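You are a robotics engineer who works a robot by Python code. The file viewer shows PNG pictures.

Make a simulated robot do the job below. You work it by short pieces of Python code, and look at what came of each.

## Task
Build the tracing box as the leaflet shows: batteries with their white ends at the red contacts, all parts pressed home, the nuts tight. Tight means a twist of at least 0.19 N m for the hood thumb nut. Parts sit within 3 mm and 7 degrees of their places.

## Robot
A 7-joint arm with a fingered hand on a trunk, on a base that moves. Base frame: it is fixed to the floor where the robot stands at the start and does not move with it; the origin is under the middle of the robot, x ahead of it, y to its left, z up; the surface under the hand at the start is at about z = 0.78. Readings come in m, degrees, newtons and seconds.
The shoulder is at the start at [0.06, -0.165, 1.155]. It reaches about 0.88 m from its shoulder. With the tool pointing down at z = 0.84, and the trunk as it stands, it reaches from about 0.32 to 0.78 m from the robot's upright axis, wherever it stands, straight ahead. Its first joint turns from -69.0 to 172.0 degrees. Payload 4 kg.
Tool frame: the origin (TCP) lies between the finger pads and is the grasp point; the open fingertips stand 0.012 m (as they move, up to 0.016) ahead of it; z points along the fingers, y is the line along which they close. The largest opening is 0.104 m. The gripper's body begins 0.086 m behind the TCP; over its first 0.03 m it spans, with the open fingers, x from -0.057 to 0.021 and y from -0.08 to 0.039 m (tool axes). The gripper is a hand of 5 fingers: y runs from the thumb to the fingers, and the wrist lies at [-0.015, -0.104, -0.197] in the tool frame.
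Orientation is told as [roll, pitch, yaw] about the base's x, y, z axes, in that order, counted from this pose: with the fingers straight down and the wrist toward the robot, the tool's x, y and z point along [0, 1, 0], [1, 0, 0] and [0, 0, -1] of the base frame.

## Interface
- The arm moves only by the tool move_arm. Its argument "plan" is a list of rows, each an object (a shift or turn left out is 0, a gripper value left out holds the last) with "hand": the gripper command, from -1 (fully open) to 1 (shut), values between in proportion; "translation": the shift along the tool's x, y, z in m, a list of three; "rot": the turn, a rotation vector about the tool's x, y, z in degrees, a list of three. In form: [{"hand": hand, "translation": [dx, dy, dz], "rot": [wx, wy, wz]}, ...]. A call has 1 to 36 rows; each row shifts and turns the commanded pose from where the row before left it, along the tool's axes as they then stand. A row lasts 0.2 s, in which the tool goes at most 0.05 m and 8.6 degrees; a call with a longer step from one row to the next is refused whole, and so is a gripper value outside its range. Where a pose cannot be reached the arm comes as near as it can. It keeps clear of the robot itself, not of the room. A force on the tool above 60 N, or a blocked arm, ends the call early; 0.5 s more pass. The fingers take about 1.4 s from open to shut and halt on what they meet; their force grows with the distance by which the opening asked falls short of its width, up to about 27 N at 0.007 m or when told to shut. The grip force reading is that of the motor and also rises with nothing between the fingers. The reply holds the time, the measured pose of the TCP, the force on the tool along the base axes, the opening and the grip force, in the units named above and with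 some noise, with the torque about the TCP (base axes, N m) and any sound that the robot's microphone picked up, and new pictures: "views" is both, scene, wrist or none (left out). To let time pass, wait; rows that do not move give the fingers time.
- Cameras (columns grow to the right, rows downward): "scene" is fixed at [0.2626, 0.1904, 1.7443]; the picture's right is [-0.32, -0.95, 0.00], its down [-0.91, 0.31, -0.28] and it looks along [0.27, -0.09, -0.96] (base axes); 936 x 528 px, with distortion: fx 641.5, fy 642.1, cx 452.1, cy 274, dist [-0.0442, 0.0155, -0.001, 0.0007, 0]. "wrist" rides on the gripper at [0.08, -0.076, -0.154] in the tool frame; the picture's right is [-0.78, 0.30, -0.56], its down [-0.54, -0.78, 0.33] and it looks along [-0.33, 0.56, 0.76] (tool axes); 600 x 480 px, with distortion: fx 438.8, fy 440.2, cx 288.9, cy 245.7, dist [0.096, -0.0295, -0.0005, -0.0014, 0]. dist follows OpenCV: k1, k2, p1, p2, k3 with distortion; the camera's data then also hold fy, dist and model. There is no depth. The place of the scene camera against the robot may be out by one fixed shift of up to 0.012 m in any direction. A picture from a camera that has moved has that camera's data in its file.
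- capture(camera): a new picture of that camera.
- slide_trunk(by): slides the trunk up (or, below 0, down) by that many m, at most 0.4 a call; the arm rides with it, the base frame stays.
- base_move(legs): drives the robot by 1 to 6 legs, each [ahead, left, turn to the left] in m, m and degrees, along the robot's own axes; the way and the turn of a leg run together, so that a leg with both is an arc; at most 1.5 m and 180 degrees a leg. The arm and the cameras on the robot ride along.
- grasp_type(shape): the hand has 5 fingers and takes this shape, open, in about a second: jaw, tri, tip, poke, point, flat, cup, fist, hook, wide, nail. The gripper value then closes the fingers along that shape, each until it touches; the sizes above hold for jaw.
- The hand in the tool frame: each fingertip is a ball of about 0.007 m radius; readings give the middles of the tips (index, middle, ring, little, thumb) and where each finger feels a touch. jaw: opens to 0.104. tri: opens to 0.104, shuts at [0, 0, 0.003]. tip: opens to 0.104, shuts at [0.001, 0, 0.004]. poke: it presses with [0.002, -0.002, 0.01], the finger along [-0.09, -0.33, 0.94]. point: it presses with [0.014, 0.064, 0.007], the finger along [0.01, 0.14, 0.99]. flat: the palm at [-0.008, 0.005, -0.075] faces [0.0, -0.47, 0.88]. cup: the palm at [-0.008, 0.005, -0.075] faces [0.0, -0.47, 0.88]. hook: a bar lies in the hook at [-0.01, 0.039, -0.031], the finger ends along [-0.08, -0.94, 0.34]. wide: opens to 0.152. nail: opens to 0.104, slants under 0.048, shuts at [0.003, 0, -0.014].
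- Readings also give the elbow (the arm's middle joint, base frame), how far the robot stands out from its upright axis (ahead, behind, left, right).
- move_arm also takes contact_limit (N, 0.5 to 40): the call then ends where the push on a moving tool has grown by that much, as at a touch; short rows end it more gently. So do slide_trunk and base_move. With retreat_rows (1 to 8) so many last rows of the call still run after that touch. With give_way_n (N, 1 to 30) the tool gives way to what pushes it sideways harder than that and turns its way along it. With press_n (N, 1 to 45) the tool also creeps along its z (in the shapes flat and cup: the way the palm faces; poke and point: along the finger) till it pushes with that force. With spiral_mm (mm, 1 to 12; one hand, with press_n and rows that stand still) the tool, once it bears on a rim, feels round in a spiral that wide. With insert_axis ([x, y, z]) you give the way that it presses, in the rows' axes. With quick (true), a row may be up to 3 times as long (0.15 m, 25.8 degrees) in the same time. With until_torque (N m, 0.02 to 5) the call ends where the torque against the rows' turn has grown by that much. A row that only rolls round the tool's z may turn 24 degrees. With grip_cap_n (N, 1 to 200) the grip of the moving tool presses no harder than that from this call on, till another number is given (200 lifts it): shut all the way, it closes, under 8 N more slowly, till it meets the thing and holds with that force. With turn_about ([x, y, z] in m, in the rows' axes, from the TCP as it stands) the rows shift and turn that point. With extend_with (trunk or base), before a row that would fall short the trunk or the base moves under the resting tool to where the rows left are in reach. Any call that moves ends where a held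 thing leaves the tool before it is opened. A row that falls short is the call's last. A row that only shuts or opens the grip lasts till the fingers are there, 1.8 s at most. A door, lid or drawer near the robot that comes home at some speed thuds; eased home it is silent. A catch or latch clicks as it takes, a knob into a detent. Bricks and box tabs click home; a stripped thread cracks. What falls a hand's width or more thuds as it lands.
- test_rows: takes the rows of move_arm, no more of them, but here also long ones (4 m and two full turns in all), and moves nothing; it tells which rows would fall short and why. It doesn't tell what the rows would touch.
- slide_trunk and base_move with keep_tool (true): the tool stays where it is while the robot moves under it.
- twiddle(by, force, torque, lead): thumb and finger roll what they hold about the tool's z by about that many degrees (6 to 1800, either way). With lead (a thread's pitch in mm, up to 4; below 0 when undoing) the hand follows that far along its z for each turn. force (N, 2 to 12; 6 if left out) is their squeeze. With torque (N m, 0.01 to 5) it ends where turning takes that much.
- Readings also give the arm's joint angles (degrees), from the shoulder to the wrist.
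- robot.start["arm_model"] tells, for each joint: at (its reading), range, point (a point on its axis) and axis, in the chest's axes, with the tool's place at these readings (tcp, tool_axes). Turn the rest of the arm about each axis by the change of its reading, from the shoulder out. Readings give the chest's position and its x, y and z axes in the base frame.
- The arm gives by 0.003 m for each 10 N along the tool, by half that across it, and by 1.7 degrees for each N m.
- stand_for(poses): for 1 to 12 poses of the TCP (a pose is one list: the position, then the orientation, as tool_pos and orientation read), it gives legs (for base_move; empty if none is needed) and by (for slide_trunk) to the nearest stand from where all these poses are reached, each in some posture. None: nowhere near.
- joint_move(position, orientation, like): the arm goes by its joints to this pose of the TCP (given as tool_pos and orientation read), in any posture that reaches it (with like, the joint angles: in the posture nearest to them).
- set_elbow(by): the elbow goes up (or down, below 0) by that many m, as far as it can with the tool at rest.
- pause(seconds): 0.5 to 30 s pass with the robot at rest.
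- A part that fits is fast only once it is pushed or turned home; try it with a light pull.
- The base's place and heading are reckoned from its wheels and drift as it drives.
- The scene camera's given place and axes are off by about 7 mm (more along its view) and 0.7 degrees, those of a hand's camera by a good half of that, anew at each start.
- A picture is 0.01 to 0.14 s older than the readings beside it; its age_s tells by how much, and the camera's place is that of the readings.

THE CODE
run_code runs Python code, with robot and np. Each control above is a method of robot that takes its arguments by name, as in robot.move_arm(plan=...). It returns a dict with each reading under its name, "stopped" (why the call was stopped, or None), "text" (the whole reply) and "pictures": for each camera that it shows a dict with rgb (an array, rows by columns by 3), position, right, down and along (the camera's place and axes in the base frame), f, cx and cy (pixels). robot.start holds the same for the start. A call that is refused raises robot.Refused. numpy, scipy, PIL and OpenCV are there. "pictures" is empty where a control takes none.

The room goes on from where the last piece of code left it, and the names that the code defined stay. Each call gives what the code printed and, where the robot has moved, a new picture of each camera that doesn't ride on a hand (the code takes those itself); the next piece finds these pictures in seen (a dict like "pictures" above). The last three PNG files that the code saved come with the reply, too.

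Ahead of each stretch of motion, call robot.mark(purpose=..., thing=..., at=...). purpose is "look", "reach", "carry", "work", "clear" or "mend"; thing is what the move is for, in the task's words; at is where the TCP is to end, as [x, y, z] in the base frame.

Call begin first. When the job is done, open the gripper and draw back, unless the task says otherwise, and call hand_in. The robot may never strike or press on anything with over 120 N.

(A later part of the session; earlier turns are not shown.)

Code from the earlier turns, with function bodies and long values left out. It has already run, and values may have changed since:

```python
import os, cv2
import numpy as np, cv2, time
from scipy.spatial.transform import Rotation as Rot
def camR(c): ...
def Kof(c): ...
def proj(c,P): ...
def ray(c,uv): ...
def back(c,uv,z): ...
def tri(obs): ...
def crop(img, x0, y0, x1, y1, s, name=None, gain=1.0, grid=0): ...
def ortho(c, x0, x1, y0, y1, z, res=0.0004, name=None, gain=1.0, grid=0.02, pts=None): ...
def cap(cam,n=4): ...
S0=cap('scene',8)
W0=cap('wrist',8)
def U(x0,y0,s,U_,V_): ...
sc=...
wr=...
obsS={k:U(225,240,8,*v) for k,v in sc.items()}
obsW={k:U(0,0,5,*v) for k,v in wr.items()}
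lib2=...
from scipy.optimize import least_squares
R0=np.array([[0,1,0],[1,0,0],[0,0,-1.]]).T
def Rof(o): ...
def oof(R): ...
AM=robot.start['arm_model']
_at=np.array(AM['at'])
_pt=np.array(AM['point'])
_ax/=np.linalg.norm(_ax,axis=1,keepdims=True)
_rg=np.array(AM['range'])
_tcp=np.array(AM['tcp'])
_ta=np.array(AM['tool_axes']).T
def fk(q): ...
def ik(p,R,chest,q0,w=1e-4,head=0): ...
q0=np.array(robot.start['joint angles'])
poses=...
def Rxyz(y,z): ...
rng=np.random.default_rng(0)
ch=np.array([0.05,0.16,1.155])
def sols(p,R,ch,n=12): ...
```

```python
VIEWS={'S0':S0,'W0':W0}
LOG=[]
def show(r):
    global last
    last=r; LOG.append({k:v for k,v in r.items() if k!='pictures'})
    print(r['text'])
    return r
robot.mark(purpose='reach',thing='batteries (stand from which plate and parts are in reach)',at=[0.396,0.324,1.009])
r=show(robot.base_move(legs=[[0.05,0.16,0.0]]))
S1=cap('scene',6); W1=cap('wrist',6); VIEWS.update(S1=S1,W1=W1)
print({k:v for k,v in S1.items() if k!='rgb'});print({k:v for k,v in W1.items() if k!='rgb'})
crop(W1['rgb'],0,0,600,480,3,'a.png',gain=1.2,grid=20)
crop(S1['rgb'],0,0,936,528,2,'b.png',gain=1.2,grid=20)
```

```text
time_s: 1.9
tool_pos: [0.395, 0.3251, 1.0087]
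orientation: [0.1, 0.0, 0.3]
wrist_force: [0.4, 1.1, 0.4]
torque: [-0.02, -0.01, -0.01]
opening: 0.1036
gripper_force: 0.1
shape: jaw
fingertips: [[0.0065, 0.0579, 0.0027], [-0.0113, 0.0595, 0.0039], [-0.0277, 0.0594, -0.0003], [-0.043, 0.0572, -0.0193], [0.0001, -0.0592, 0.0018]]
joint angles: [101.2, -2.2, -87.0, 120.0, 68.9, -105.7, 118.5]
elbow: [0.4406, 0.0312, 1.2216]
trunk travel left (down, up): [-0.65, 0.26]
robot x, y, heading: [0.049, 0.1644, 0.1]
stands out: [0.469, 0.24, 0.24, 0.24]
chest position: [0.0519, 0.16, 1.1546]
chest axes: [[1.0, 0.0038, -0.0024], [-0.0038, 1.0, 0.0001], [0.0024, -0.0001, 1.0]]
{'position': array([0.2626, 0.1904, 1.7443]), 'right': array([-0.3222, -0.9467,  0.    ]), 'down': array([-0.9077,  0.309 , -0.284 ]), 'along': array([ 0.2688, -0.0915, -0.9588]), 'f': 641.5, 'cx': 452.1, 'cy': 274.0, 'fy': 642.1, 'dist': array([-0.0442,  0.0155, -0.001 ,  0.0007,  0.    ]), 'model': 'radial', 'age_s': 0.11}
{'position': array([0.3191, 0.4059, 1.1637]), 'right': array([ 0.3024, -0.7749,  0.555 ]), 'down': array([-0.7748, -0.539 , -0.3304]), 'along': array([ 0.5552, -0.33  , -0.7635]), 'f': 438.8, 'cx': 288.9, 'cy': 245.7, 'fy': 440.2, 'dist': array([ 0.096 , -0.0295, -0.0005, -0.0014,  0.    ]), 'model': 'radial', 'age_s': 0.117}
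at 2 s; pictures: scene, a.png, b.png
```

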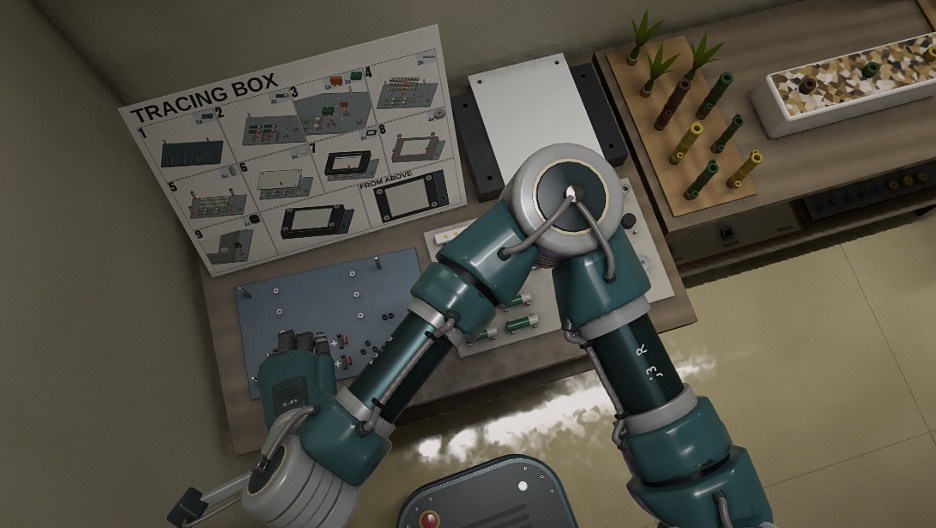

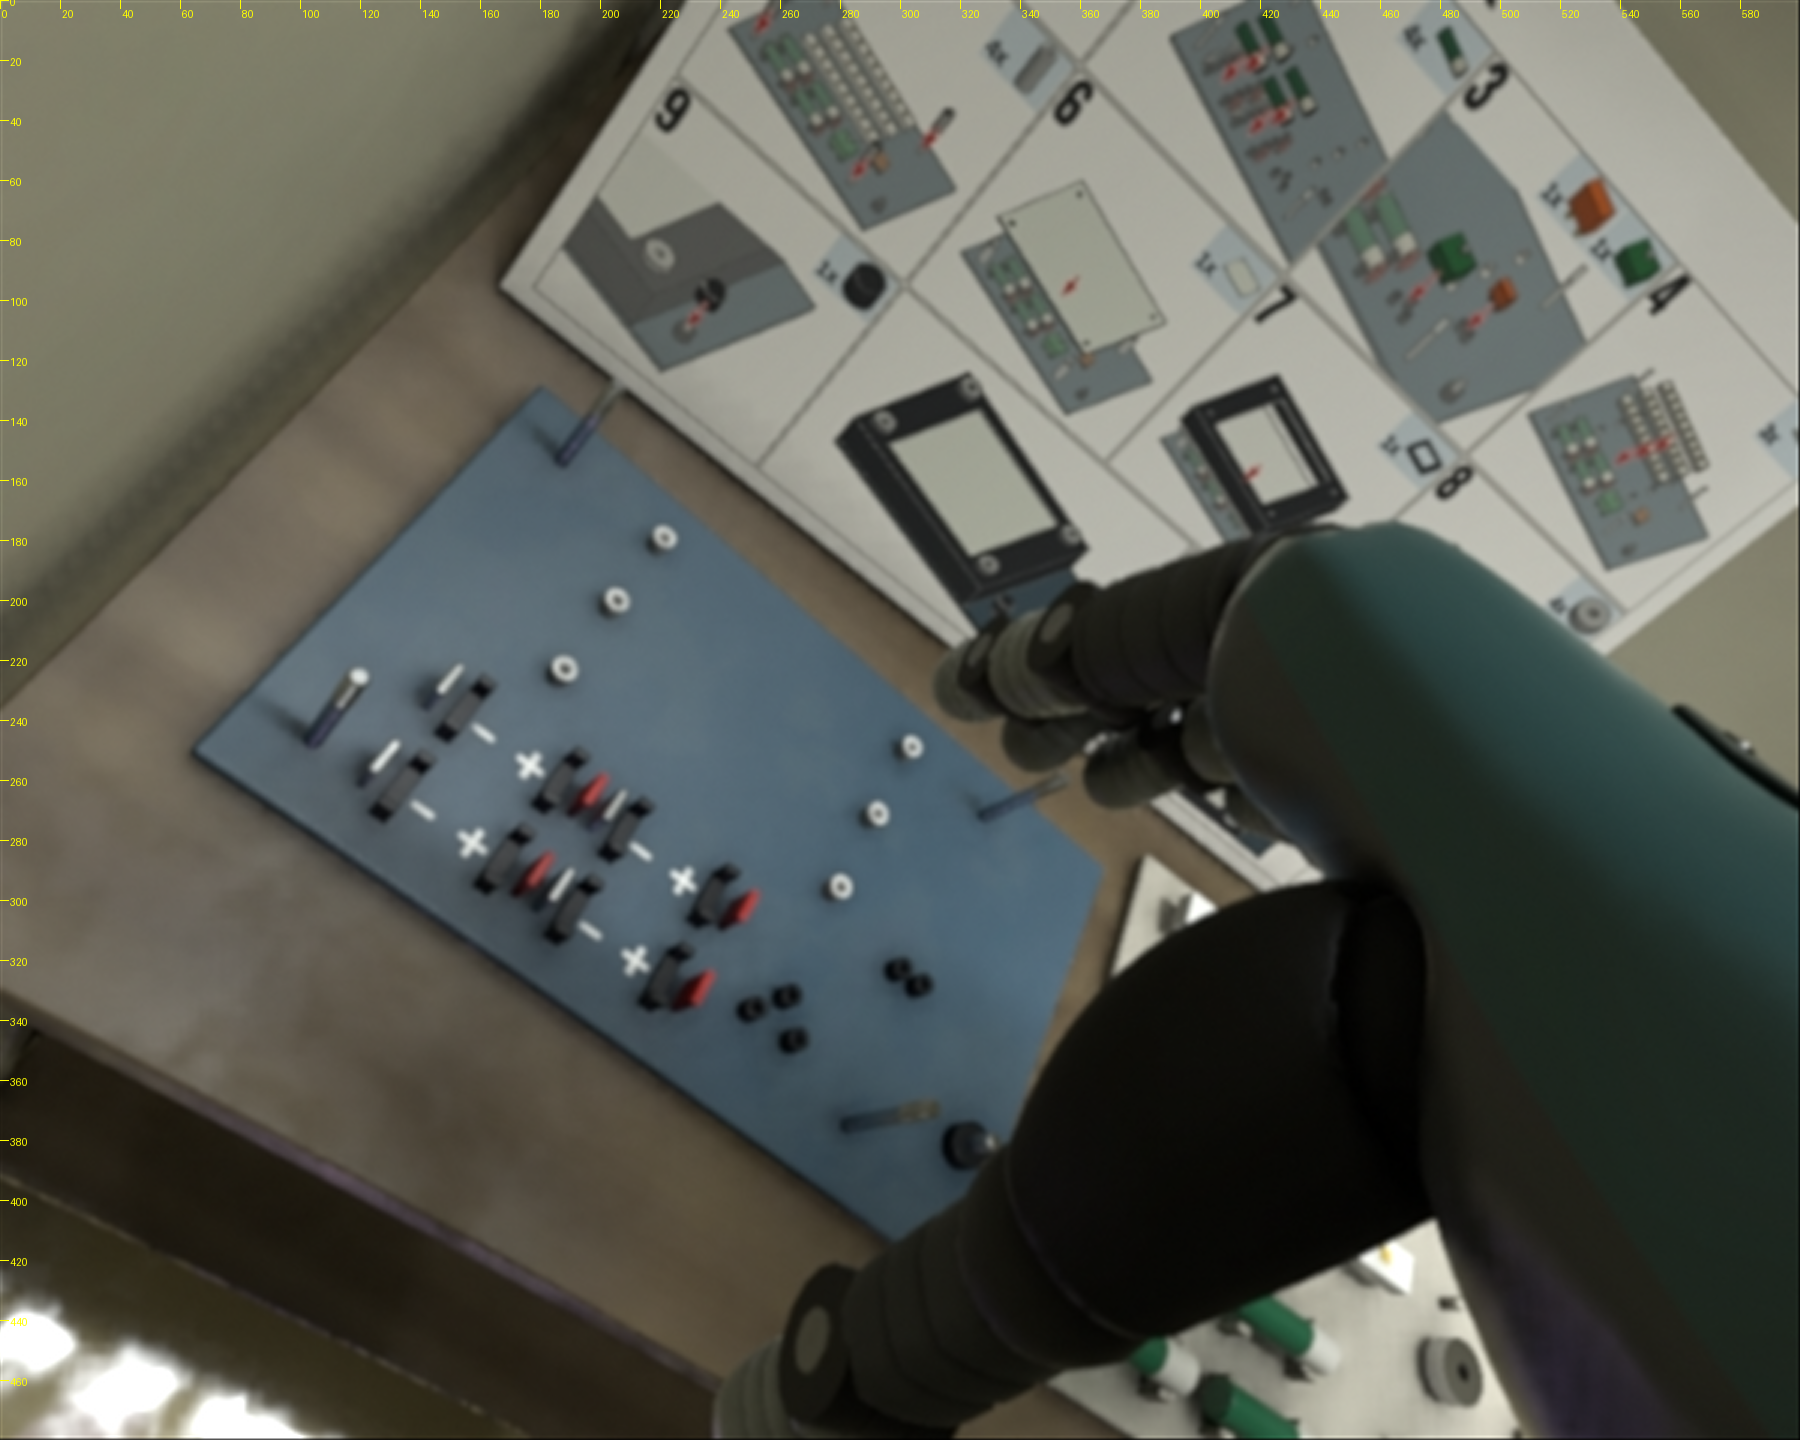

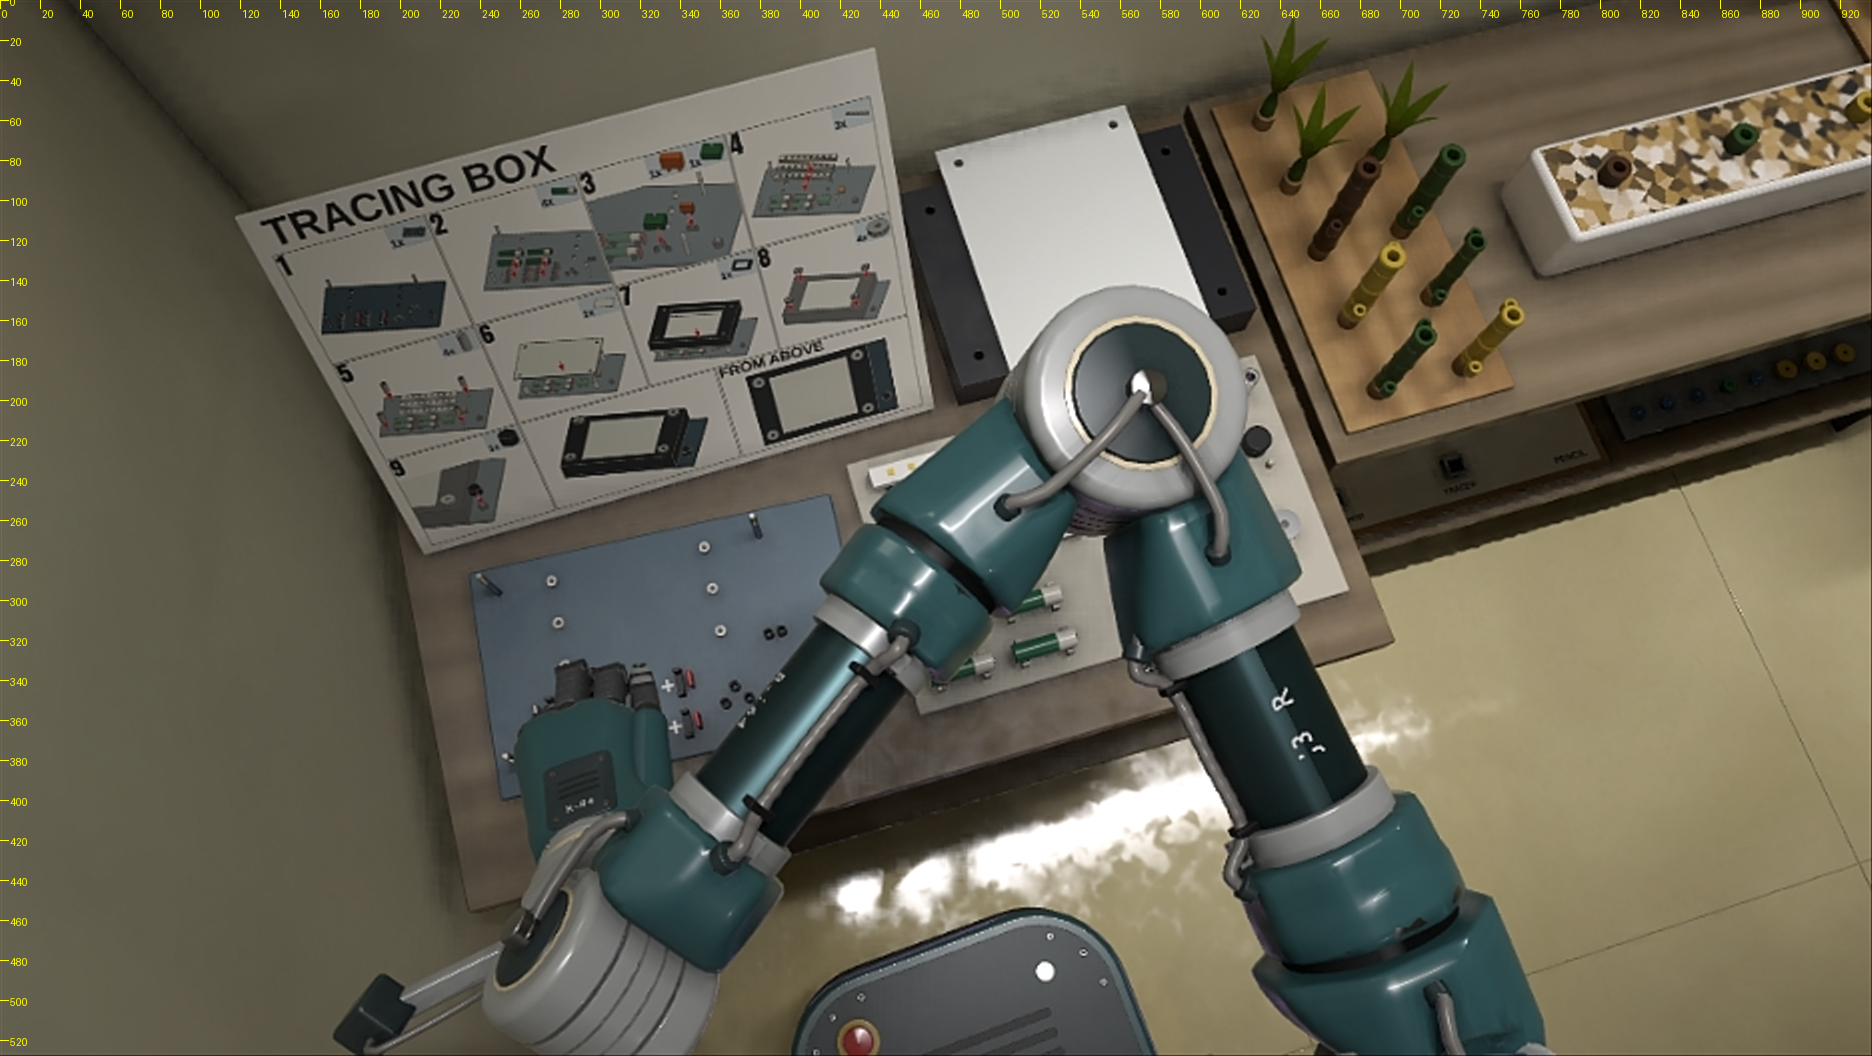

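```python
for i in range(3):
    c=robot.capture(camera='wrist'); p=c['pictures']['wrist']; print(p['position'],p['along'],p['right'],c['taken'] if i==0 else '')
print(os.listdir('pics')[-5:])
crop(W1['rgb'],50,110,380,420,5.5,'a.png',gain=1.4,grid=10)
```

```text
[0.3191 0.4059 1.1637] [ 0.5552 -0.33   -0.7635] [ 0.3024 -0.7749  0.555 ] 
[0.3191 0.4059 1.1637] [ 0.5552 -0.33   -0.7635] [ 0.3024 -0.7749  0.555 ] 
[0.3191 0.4059 1.1637] [ 0.5552 -0.33   -0.7635] [ 0.3024 -0.7749  0.555 ] 
['018_wrist.png', '008_scene.json', '001_scene.json', '013_wrist.json', '035_wrist.png']
at 2 s; pictures: a.png
```

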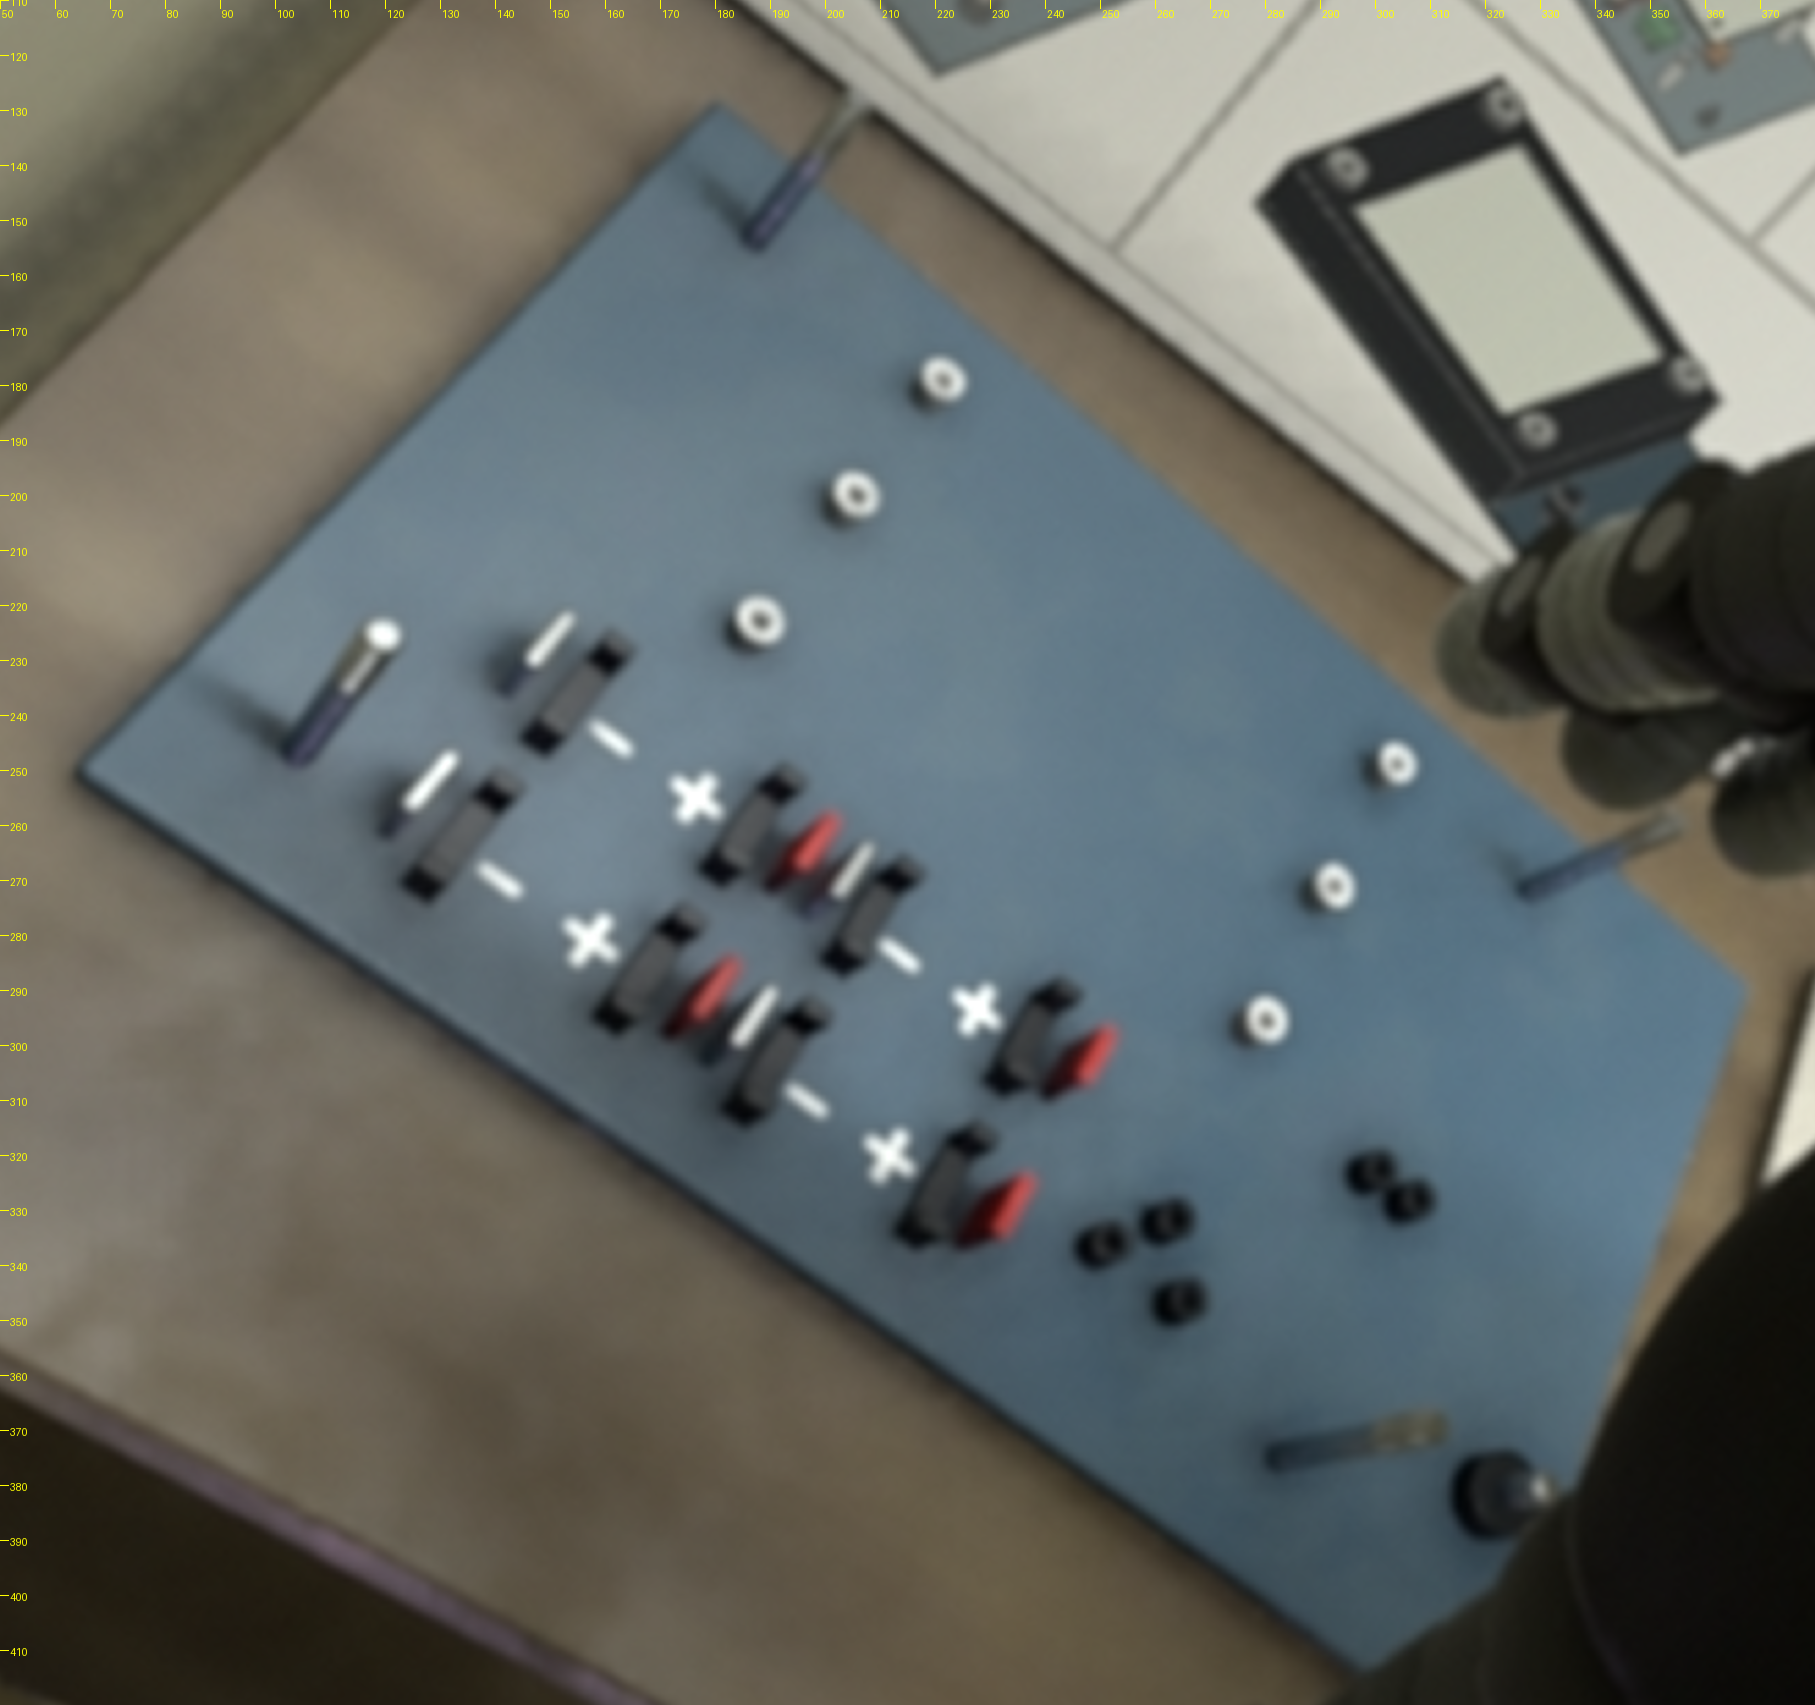

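```python
lib3=r'''
def blob(c,uv,rad,thr=None,dark=False,fill=True,chan=None):
    s=6; x0=uv[0]-rad;y0=uv[1]-rad;n=int(2*rad*s)
    img=np.asarray(c['rgb'],np.float32)
    g=img.mean(2) if chan is None else (img@np.asarray(chan,np.float32))
    o=cv2.warpAffine(g,np.array([[1/s,0,x0],[0,1/s,y0]]),(n,n),flags=cv2.INTER_CUBIC|cv2.WARP_INVERSE_MAP)
    if dark:o=-o
    yy,xx=np.mgrid[:n,:n]; rr=np.hypot(xx-n/2,yy-n/2)/s
    bg=np.median(o[(rr>rad*0.8)&(rr<rad)]); pk=np.percentile(o[rr<rad*0.7],97)
    t=bg+(pk-bg)*(0.55 if thr is None else thr)
    from scipy import ndimage as ni
    m=o>t
    if fill:m=ni.binary_fill_holes(m)
    l,k=ni.label(m)
    if k==0: return None
    cs=np.array(ni.center_of_mass(m,l,range(1,k+1))); ar=ni.sum(m,l,range(1,k+1))
    d=np.hypot(cs[:,0]-n/2,cs[:,1]-n/2)+(ar<ar.max()*0.2)*1e3
    j=d.argmin()
    return (x0+cs[j,1]/s,y0+cs[j,0]/s)
def applyd(c,d,frame='cam'):
    o=dict(c); R=camR(c).T
    R2=R@Rot.from_rotvec(d[3:]).as_matrix()
    o['position']=np.asarray(c['position'])+R@d[:3]
    o['right'],o['down'],o['along']=R2.T
    return o
def ortn(c):
    o=dict(c);u,_,vt=np.linalg.svd(camR(c));o['right'],o['down'],o['along']=u@vt;return o
def baseoff(c,b):
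    o=dict(c); Rz=Rot.from_euler('z',b[2]).as_matrix()
    o['position']=Rz@np.asarray(c['position'])+np.array([b[0],b[1],0])
    for k in('right','down','along'):o[k]=Rz@np.asarray(c[k])
    return o
'''
open('lib3.py','w').write(lib3); exec(lib3)
w1={'L1':(943,380),'L2':(856,494),'L3':(760,620),'R1':(1396,764),'R2':(1333,886),'R3':(1266,1019),'tNL':(383,634),'pF1':(695,797),'pN1':(590,939),'pF2':(976,1009),'pN2':(889,1156),
'mF1':(611,738),'mN1':(500,880),'mF2':(899,955),'mN2':(807,1101),'cFR':(1751,988),'cFL':(717,100),'cNL':(78,769),'tFR':(1668,826),'tNR':(1436,1428),'pot':(1541,1490),'tFL':(860,100)}
OBS={'S0':dict(obsS),'W0':dict(obsW),'W1':{k:U(50,110,5.5,*v) for k,v in w1.items()}}
OBS['S0'].update({k:U(225,240,8,*v) for k,v in {'tNL':(218,1102),'tFL':(112,382),'mN1':(485,1084),'cFL':(75,371),'cNL':(205,1277)}.items()})
OBS['W0']['cNR']=U(0,0,5,1016,1529)
del OBS['W0']['cNR']
def refine(vn,keys=None,scale=1.0):
    c=VIEWS[vn]
    for k,uv in list(OBS[vn].items()):
        if keys is not None and k not in keys: continue
        if k[0] in 'LRpm' and k!='pot':
            rad=(5 if vn[0]=='S' else 9)*scale
            n=blob(c,uv,rad)
            if n is not None and np.hypot(n[0]-uv[0],n[1]-uv[1])<1.5*scale: OBS[vn][k]=n
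            else: print('no refine',vn,k,n,uv)
for v in OBS: refine(v)
ZG={}
for k in OBS['S0']:
    if k[0] in 'LR': ZG[k]='ring'
    elif k=='pot': pass
    elif k[0] in 'pmc': ZG[k]='plate'
    elif k[0]=='t': ZG[k]='stud'
SIG=lambda vn,k:(0.5 if (k[0] in 'ct' or k=='pot') else 0.15)*(1 if vn[0]=='S' else 1.6)
CAL={'S':np.zeros(6),'W':np.zeros(6),'B':np.zeros(3)}
PT={}
def cal(c,vn=None):
    c=ortn(c)
    if c['f']>600: return applyd(c,CAL['S'])
    c=applyd(c,CAL['W'])
    if vn=='W0': c=baseoff(c,CAL['B'])
    return c
EXTRA=[]
def BA(verbose=True,vsig=(0.0002,0.0005)):
    names=sorted({k for v in OBS.values() for k in v if sum(k in o for o in OBS.values())>=2})
    wv=[v for v in OBS if v[0]=='W']
    for k in names:
        if k not in PT:
            vs=[v for v in OBS if k in OBS[v]]
            PT[k]=back(cal(VIEWS[vs[-1]],vs[-1]),np.array(OBS[vs[-1]][k]),0.79)
    x0=np.r_[CAL['S'],CAL['W'],CAL['B'],np.zeros(6*len(wv)),np.concatenate([PT[k] for k in names])]
    base={v:{k:x for k,x in ortn(VIEWS[v]).items() if k!='rgb'} for v in OBS}
    idx={k:i for i,k in enumerate(names)}; o0=15+6*len(wv)
    pre={v:([idx[k] for k in OBS[v] if k in idx],np.array([OBS[v][k] for k in OBS[v] if k in idx]),np.array([SIG(v,k) for k in OBS[v] if k in idx])) for v in OBS}
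    groups={}
    for k in names:
        if k in ZG: groups.setdefault(ZG[k],[]).append(idx[k])
    def cams(x):
        o={}
        for v in OBS:
            if v[0]=='S': o[v]=applyd(base[v],x[:6])
            else:
                j=wv.index(v); c=applyd(base[v],x[6:12]+x[15+6*j:21+6*j])
                o[v]=baseoff(c,x[12:15]) if v=='W0' else c
        return o
    def f(x):
        P=x[o0:].reshape(-1,3); cs=cams(x); r=[]
        for v in OBS:
            i,uv,sg=pre[v]
            if len(i): r.append(((proj(cs[v],P[i])-uv)/sg[:,None]).ravel())
        for g,i in groups.items(): r.append((P[i,2]-P[i,2].mean())/0.0001)
        r+= [x[:3]/0.010,x[3:6]/0.01,x[6:9]/0.003,x[9:12]/0.006,x[12:15]/np.array([0.003,0.003,0.005])]
        r.append((x[15:o0].reshape(-1,6)/np.repeat(vsig,3)).ravel())
        for e in EXTRA: r.append(np.atleast_1d(e(x,P,idx)))
        return np.concatenate(r)
    s=least_squares(f,x0,x_scale=0.001,loss='soft_l1',f_scale=2.0)
    x=s.x; CAL['S']=x[:6];CAL['W']=x[6:12];CAL['B']=x[12:15]
    P=x[o0:].reshape(-1,3); cov=np.linalg.pinv(s.jac.T@s.jac); sd=np.sqrt(np.diag(cov))
    for k in names: PT[k]=P[idx[k]]
    cs=cams(x); CAL['cams']=cs
    print('S',(x[:3]*1000).round(1),np.degrees(x[3:6]).round(2),'W',(x[6:9]*1000).round(2),np.degrees(x[9:12]).round(2),'+-',(sd[6:9]*1000).round(2),np.degrees(sd[9:12]).round(2),'B',(x[12:14]*1000).round(1),np.degrees(x[14]).round(2))
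    for v in OBS:
        i,uv,sg=pre[v]
        if not len(i): continue
        e=proj(cs[v],P[i])-uv; n=np.linalg.norm(e,axis=1)
        ex=''
        if v in wv: j=wv.index(v); ex=f'{(x[15+6*j:18+6*j]*1000).round(2)} {np.degrees(x[18+6*j:21+6*j]).round(3)}'
        print(v,len(i),'rms %.2f'%np.sqrt((n**2).mean()),'worst',names[i[n.argmax()]],n.max().round(2),ex)
    if verbose:
        for k in names: print(k,PT[k].round(4),(sd[o0+3*idx[k]:o0+3*idx[k]+3]*1000).round(1))
BA()
```

```text
S [  7.9 -10.1   6.4] [0.68 0.21 0.47] W [-0.77 -0.08 -0.91] [ 0.2  -0.1   0.09] +- [2.98 2.92 2.98] [0.25 0.2  0.24] B [ 1.3 -0.3] 0.16
S0 22 rms 0.14 worst tFL 0.3 
W0 17 rms 0.26 worst tFR 0.85 [ 0.02 -0.01 -0.01] [ 0.004  0.    -0.   ]
W1 22 rms 0.46 worst tFR 1.83 [-0.02  0.01  0.01] [-0.003 -0.001  0.001]
L1 [0.6136 0.3472 0.7895] [5.3 3.5 6.3]
L2 [0.5797 0.3508 0.7895] [4.9 3.4 6.3]
L3 [0.5456 0.3545 0.7895] [4.6 3.3 6.3]
R1 [0.6009 0.2276 0.7895] [5.3 4.  6.3]
R2 [0.567  0.2311 0.7895] [4.9 3.9 6.3]
R3 [0.5328 0.2349 0.7895] [4.6 3.9 6.3]
cFL [0.6435 0.4087 0.7815] [5.7 3.6 6.3]
cFR [0.6121 0.1212 0.7815] [5.6 5.  6.3]
cNL [0.4649 0.4274 0.7815] [4.  3.3 6.3]
mF1 [0.5146 0.3648 0.7815] [4.3 3.3 6.3]
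mF2 [0.5079 0.3031 0.7815] [4.3 3.4 6.3]
mN1 [0.4826 0.3682 0.7815] [4.1 3.2 6.3]
mN2 [0.4759 0.3065 0.7815] [4.1 3.4 6.3]
pF1 [0.5134 0.3479 0.7815] [4.3 3.3 6.3]
pF2 [0.5069 0.2861 0.7814] [4.3 3.5 6.3]
pN1 [0.4815 0.3513 0.7815] [4.1 3.2 6.3]
pN2 [0.4749 0.2896 0.7815] [4.1 3.5 6.3]
pot [0.4759 0.1543 0.7993] [4.3 4.5 6.3]
tFL [0.6205 0.3901 0.8306] [5.3 3.5 5.8]
tFR [0.598  0.1849 0.8306] [5.3 4.4 5.8]
tNL [0.4845 0.4045 0.8306] [4.  3.2 5.8]
tNR [0.4622 0.1989 0.8306] [4.  4.  5.8]
at 2 s; pictures: none, as the robot has not moved
```

```python
lib4=r'''
from scipy.spatial.transform import Slerp
ST={'p':None,'R':None,'hand':-1.0}
def sync(r=None):
    r=r or last
    ST['p']=np.array(r['tool_pos'],float); ST['R']=Rof(r['orientation'])
def brief(r):
    global last
    last=r; LOG.append({k:v for k,v in r.items() if k!='pictures'})
    skip=('trunk travel','robot x','stands out','chest ','shape')
    print(' | '.join(l for l in r['text'].split('\n') if not l.startswith(skip)))
    return r
def asR(o):
    o=np.asarray(o,float)
    return o if o.shape==(3,3) else Rof([0,0,float(o)] if o.ndim==0 else o)
def mkrows(ps,Rs,hs,p,R):
    rows=[]
    for a,B,h in zip(ps,Rs,hs):
        row={'translation':[float(x) for x in R.T@(a-p)],'rot':[float(x) for x in np.degrees(Rot.from_matrix(R.T@B).as_rotvec())]}
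        if h is not None: row['hand']=float(np.clip(h,-1,1))
        rows.append(row); p=a;R=B
    return rows
def path(wps,v=0.04,w=7.0,blend=0.03,acc=0.014,vend=None,hand=None,hspan=(0.0,0.7)):
    """wps: list of (pos, orientation or None); rounded corners, eased speed"""
    P=[ST['p']]+[np.array(a[0],float) for a in wps]; Rs=[ST['R']]
    for a in wps: Rs.append(Rs[-1] if a[1] is None else asR(a[1]))
    n=len(P); sl=Slerp(np.arange(n),Rot.from_matrix(np.array(Rs)))
    L=[np.linalg.norm(P[i+1]-P[i]) for i in range(n-1)]
    lin=lambda u:(lambda i:P[i]+(P[i+1]-P[i])*(u-i))(min(int(u),n-2))
    us=np.linspace(0,n-1,400*(n-1)+1); pts=np.array([lin(u) for u in us])
    for i in range(1,n-1):
        if L[i-1]<1e-6 or L[i]<1e-6: continue
        a=min(blend/L[i-1],0.5);b=min(blend/L[i],0.5); A=lin(i-a);B=lin(i+b)
        m=(us>i-a)&(us<i+b); t=np.where(us[m]<i,(us[m]-(i-a))/a/2,0.5+(us[m]-i)/b/2)[:,None]
        pts[m]=(1-t)**2*A+2*t*(1-t)*P[i]+t*t*B
    rr=sl(us); da=np.degrees((rr[:-1].inv()*rr[1:]).magnitude())
    ds=np.maximum(np.linalg.norm(np.diff(pts,axis=0),axis=1),da/w*v)+1e-9
    s=np.r_[0,np.cumsum(ds)]; T=s[-1]; sm=(s[1:]+s[:-1])/2
    ve=acc if vend is None else vend
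    vel=np.minimum(v,np.minimum(np.sqrt((acc*0.7)**2+2*acc*sm),np.sqrt((ve*0.5)**2+2*ve*(T-sm))))
    t=np.r_[0,np.cumsum(ds/vel)]; N=max(1,int(np.ceil(t[-1])))
    uu=np.interp(np.arange(1,N+1)/N*t[-1],t,us)
    ps=[np.array([np.interp(u,us,pts[:,j]) for j in range(3)]) for u in uu]; Rr=list(sl(np.clip(uu,0,n-1)).as_matrix())
    if hand is None: hs=[None]*N
    else:
        f=np.clip((np.arange(1,N+1)/N-hspan[0])/(hspan[1]-hspan[0]),0,1)
        hs=[(ST['hand']+(hand-ST['hand'])*x) if x>0 else None for x in f]
    return ps,Rr,hs
def run(ps,Rs,hs,quiet=False,**kw):
    r=None
    for i in range(0,len(ps),36):
        rows=mkrows(ps[i:i+36],Rs[i:i+36],hs[i:i+36],ST['p'],ST['R'])
        r=robot.move_arm(plan=rows,**kw); brief(r)
        for h in hs[i:i+36]:
            if h is not None: ST['hand']=h
        tgt=ps[i:i+36][-1]; TR=Rs[i:i+36][-1]
        e=np.array(r['tool_pos'])-tgt
        print('   err mm',(e*1000).round(1),'deg',np.degrees(Rot.from_matrix(Rof(r['orientation'])@TR.T).as_rotvec()).round(2),'stopped:',r['stopped'])
        if r['stopped'] or any(k in kw for k in('press_n','give_way_n')): sync(r); break
        ST['p']=np.array(tgt);ST['R']=TR
    return r
def go(wps,v=0.04,w=7.0,blend=0.03,acc=0.014,vend=None,hand=None,hspan=(0.0,0.7),still=0,**kw):
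    ps,Rs,hs=path(wps,v,w,blend,acc,vend,hand,hspan)
    for i in range(still): ps.append(ps[-1]);Rs.append(Rs[-1]);hs.append(hs[-1])
    return run(ps,Rs,hs,**kw)
def test(wps,**k):
    ps,Rs,hs=path(wps,**k); st=max(1,int(np.ceil(len(ps)/36))); ii=list(range(len(ps)-1,-1,-st))[::-1]
    print(len(ps),'rows;',robot.test_rows(plan=mkrows([ps[i] for i in ii],[Rs[i] for i in ii],[None]*len(ii),ST['p'],ST['R']))['text'])
def grip(h,n=1,**kw):
    return run([ST['p']]*n,[ST['R']]*n,[h]*n,**kw)
def hof(w,mx=0.104): return 1-2*w/mx
'''
open('lib4.py','w').write(lib4); exec(lib4)
sync()
Sc=cal(S0)
ortho(Sc,0.40,0.66,-0.27,0.13,0.79,0.00025,'a.png',gain=1.2)
print(back(cal(S1),[(473.2,312.2),(514.9,300.2),(522,322.5),(480,334.5)],0.79).round(4))
```

```text
[[0.48   0.0707 0.79  ]
 [0.4766 0.0039 0.79  ]
 [0.4404 0.0063 0.79  ]
 [0.4441 0.0728 0.79  ]]
at 2 s; pictures: a.png
```

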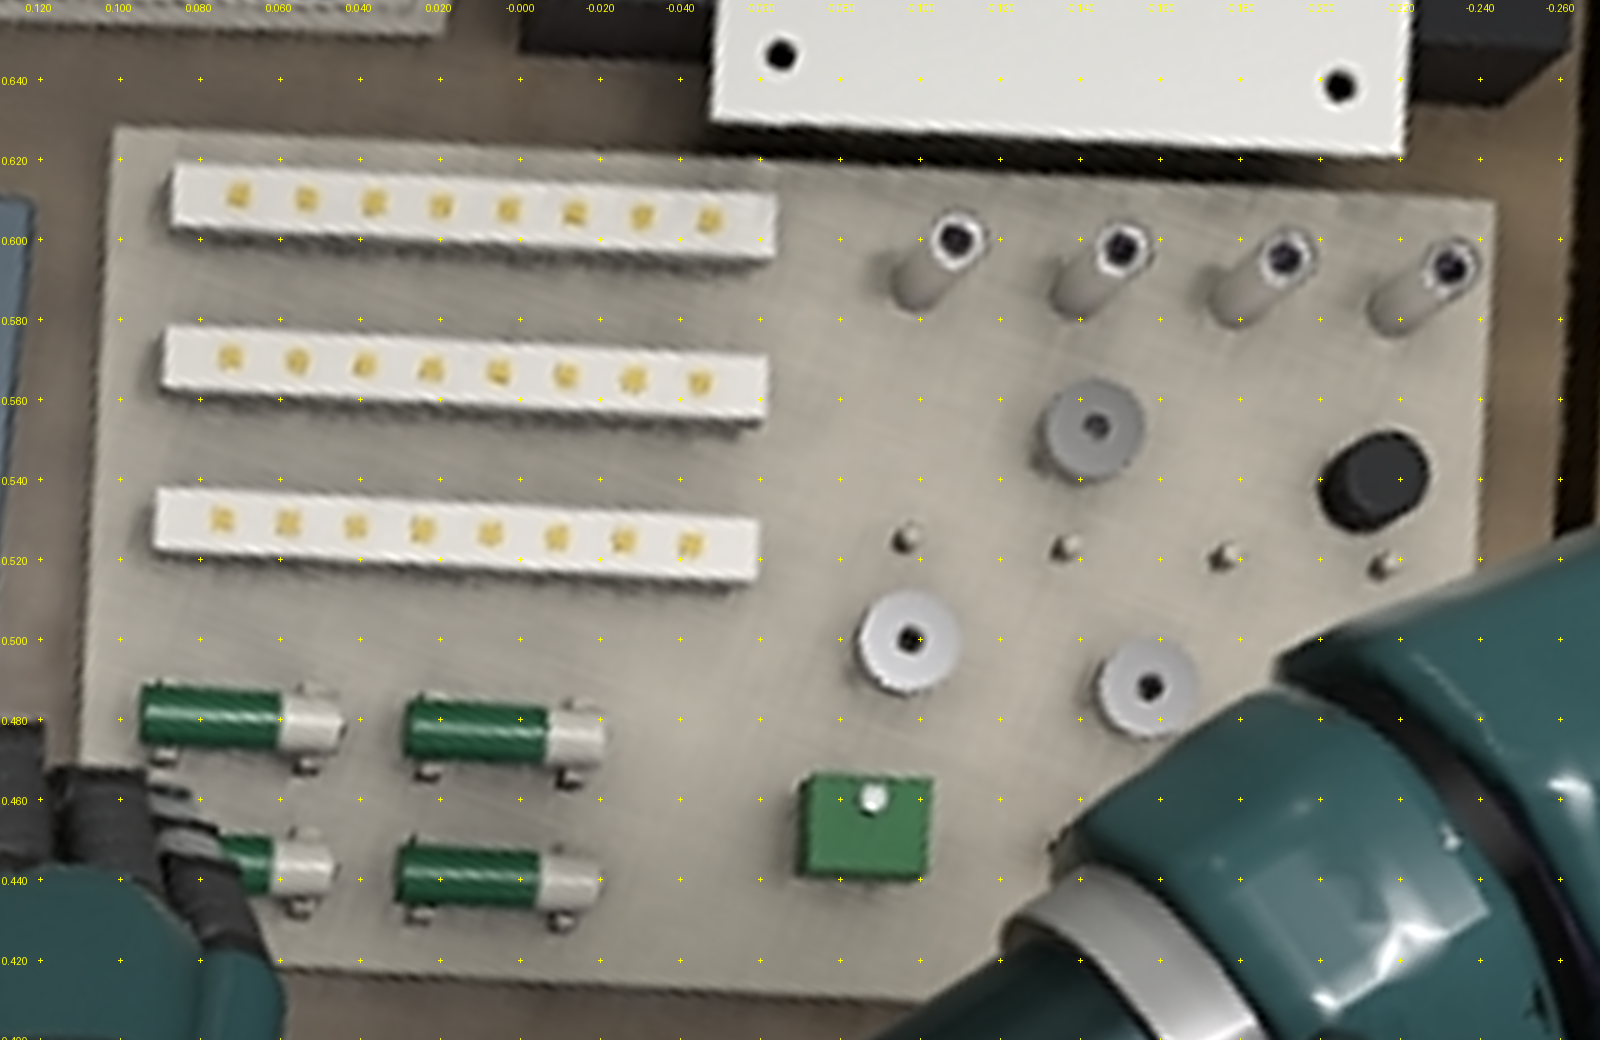

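```python
robot.mark(purpose='reach',thing='battery',at=[0.444,0.072,0.79])
brief(robot.grasp_type(shape='tip'))
test([([0.44,0.24,0.885],-3),([0.444,0.072,0.83],-3),([0.444,0.072,0.79],-3)])
r=go([([0.44,0.24,0.885],-3)],hand=hof(0.032),hspan=(0,1))
W2=cap('wrist',4); S2=cap('scene',3); VIEWS.update(W2=W2,S2=S2)
crop(W2['rgb'],0,0,600,480,3,'a.png',gain=1.3,grid=20)
```

```text
time_s: 2.8 | tool_pos: [0.3949, 0.3251, 1.0089] | orientation: [0.1, 0.0, 0.2] | wrist_force: [-0.4, -0.8, 0.1] | torque: [0.0, -0.01, 0.02] | opening: 0.1033 | gripper_force: 0.0 | fingertips: [[0.0016, 0.0578, 0.0033], [-0.0086, -0.0038, -0.0453], [-0.024, -0.0071, -0.053], [-0.0378, -0.0092, -0.0562], [0.0001, -0.0592, 0.0018]] | joint angles: [101.2, -2.2, -87.0, 120.0, 68.9, -105.8, 118.6] | elbow: [0.4413, 0.0295, 1.2215]
11 rows; every row is in reach
fingertips at the last pose, as now bent (base frame): [[0.5, 0.071, 0.787], [0.437, 0.065, 0.835], [0.434, 0.049, 0.843], [0.43, 0.037, 0.846], [0.383, 0.076, 0.789]]
time_s: 5.2 | tool_pos: [0.4381, 0.2406, 0.886] | orientation: [0.3, 0.2, -2.9] | wrist_force: [0.7, 0.1, -0.7] | torque: [-0.01, -0.02, 0.01] | opening: 0.0332 | gripper_force: 0.1 | fingertips: [[0.0002, 0.0236, 0.0045], [-0.0091, -0.0044, -0.0471], [-0.0249, -0.0074, -0.0545], [-0.0358, -0.0078, -0.0619], [0.0002, -0.024, 0.0026]] | joint angles: [98.2, 10.6, -110.0, 127.1, 53.5, -90.3, 124.6] | elbow: [0.4459, -0.0466, 1.1928] | joints allow a turn about the tool's z of: [60.0, -90.0]
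   err mm [-1.9  0.6  1. ] deg [0.31 0.18 0.1 ] stopped: None
at 5 s; pictures: scene, a.png
```

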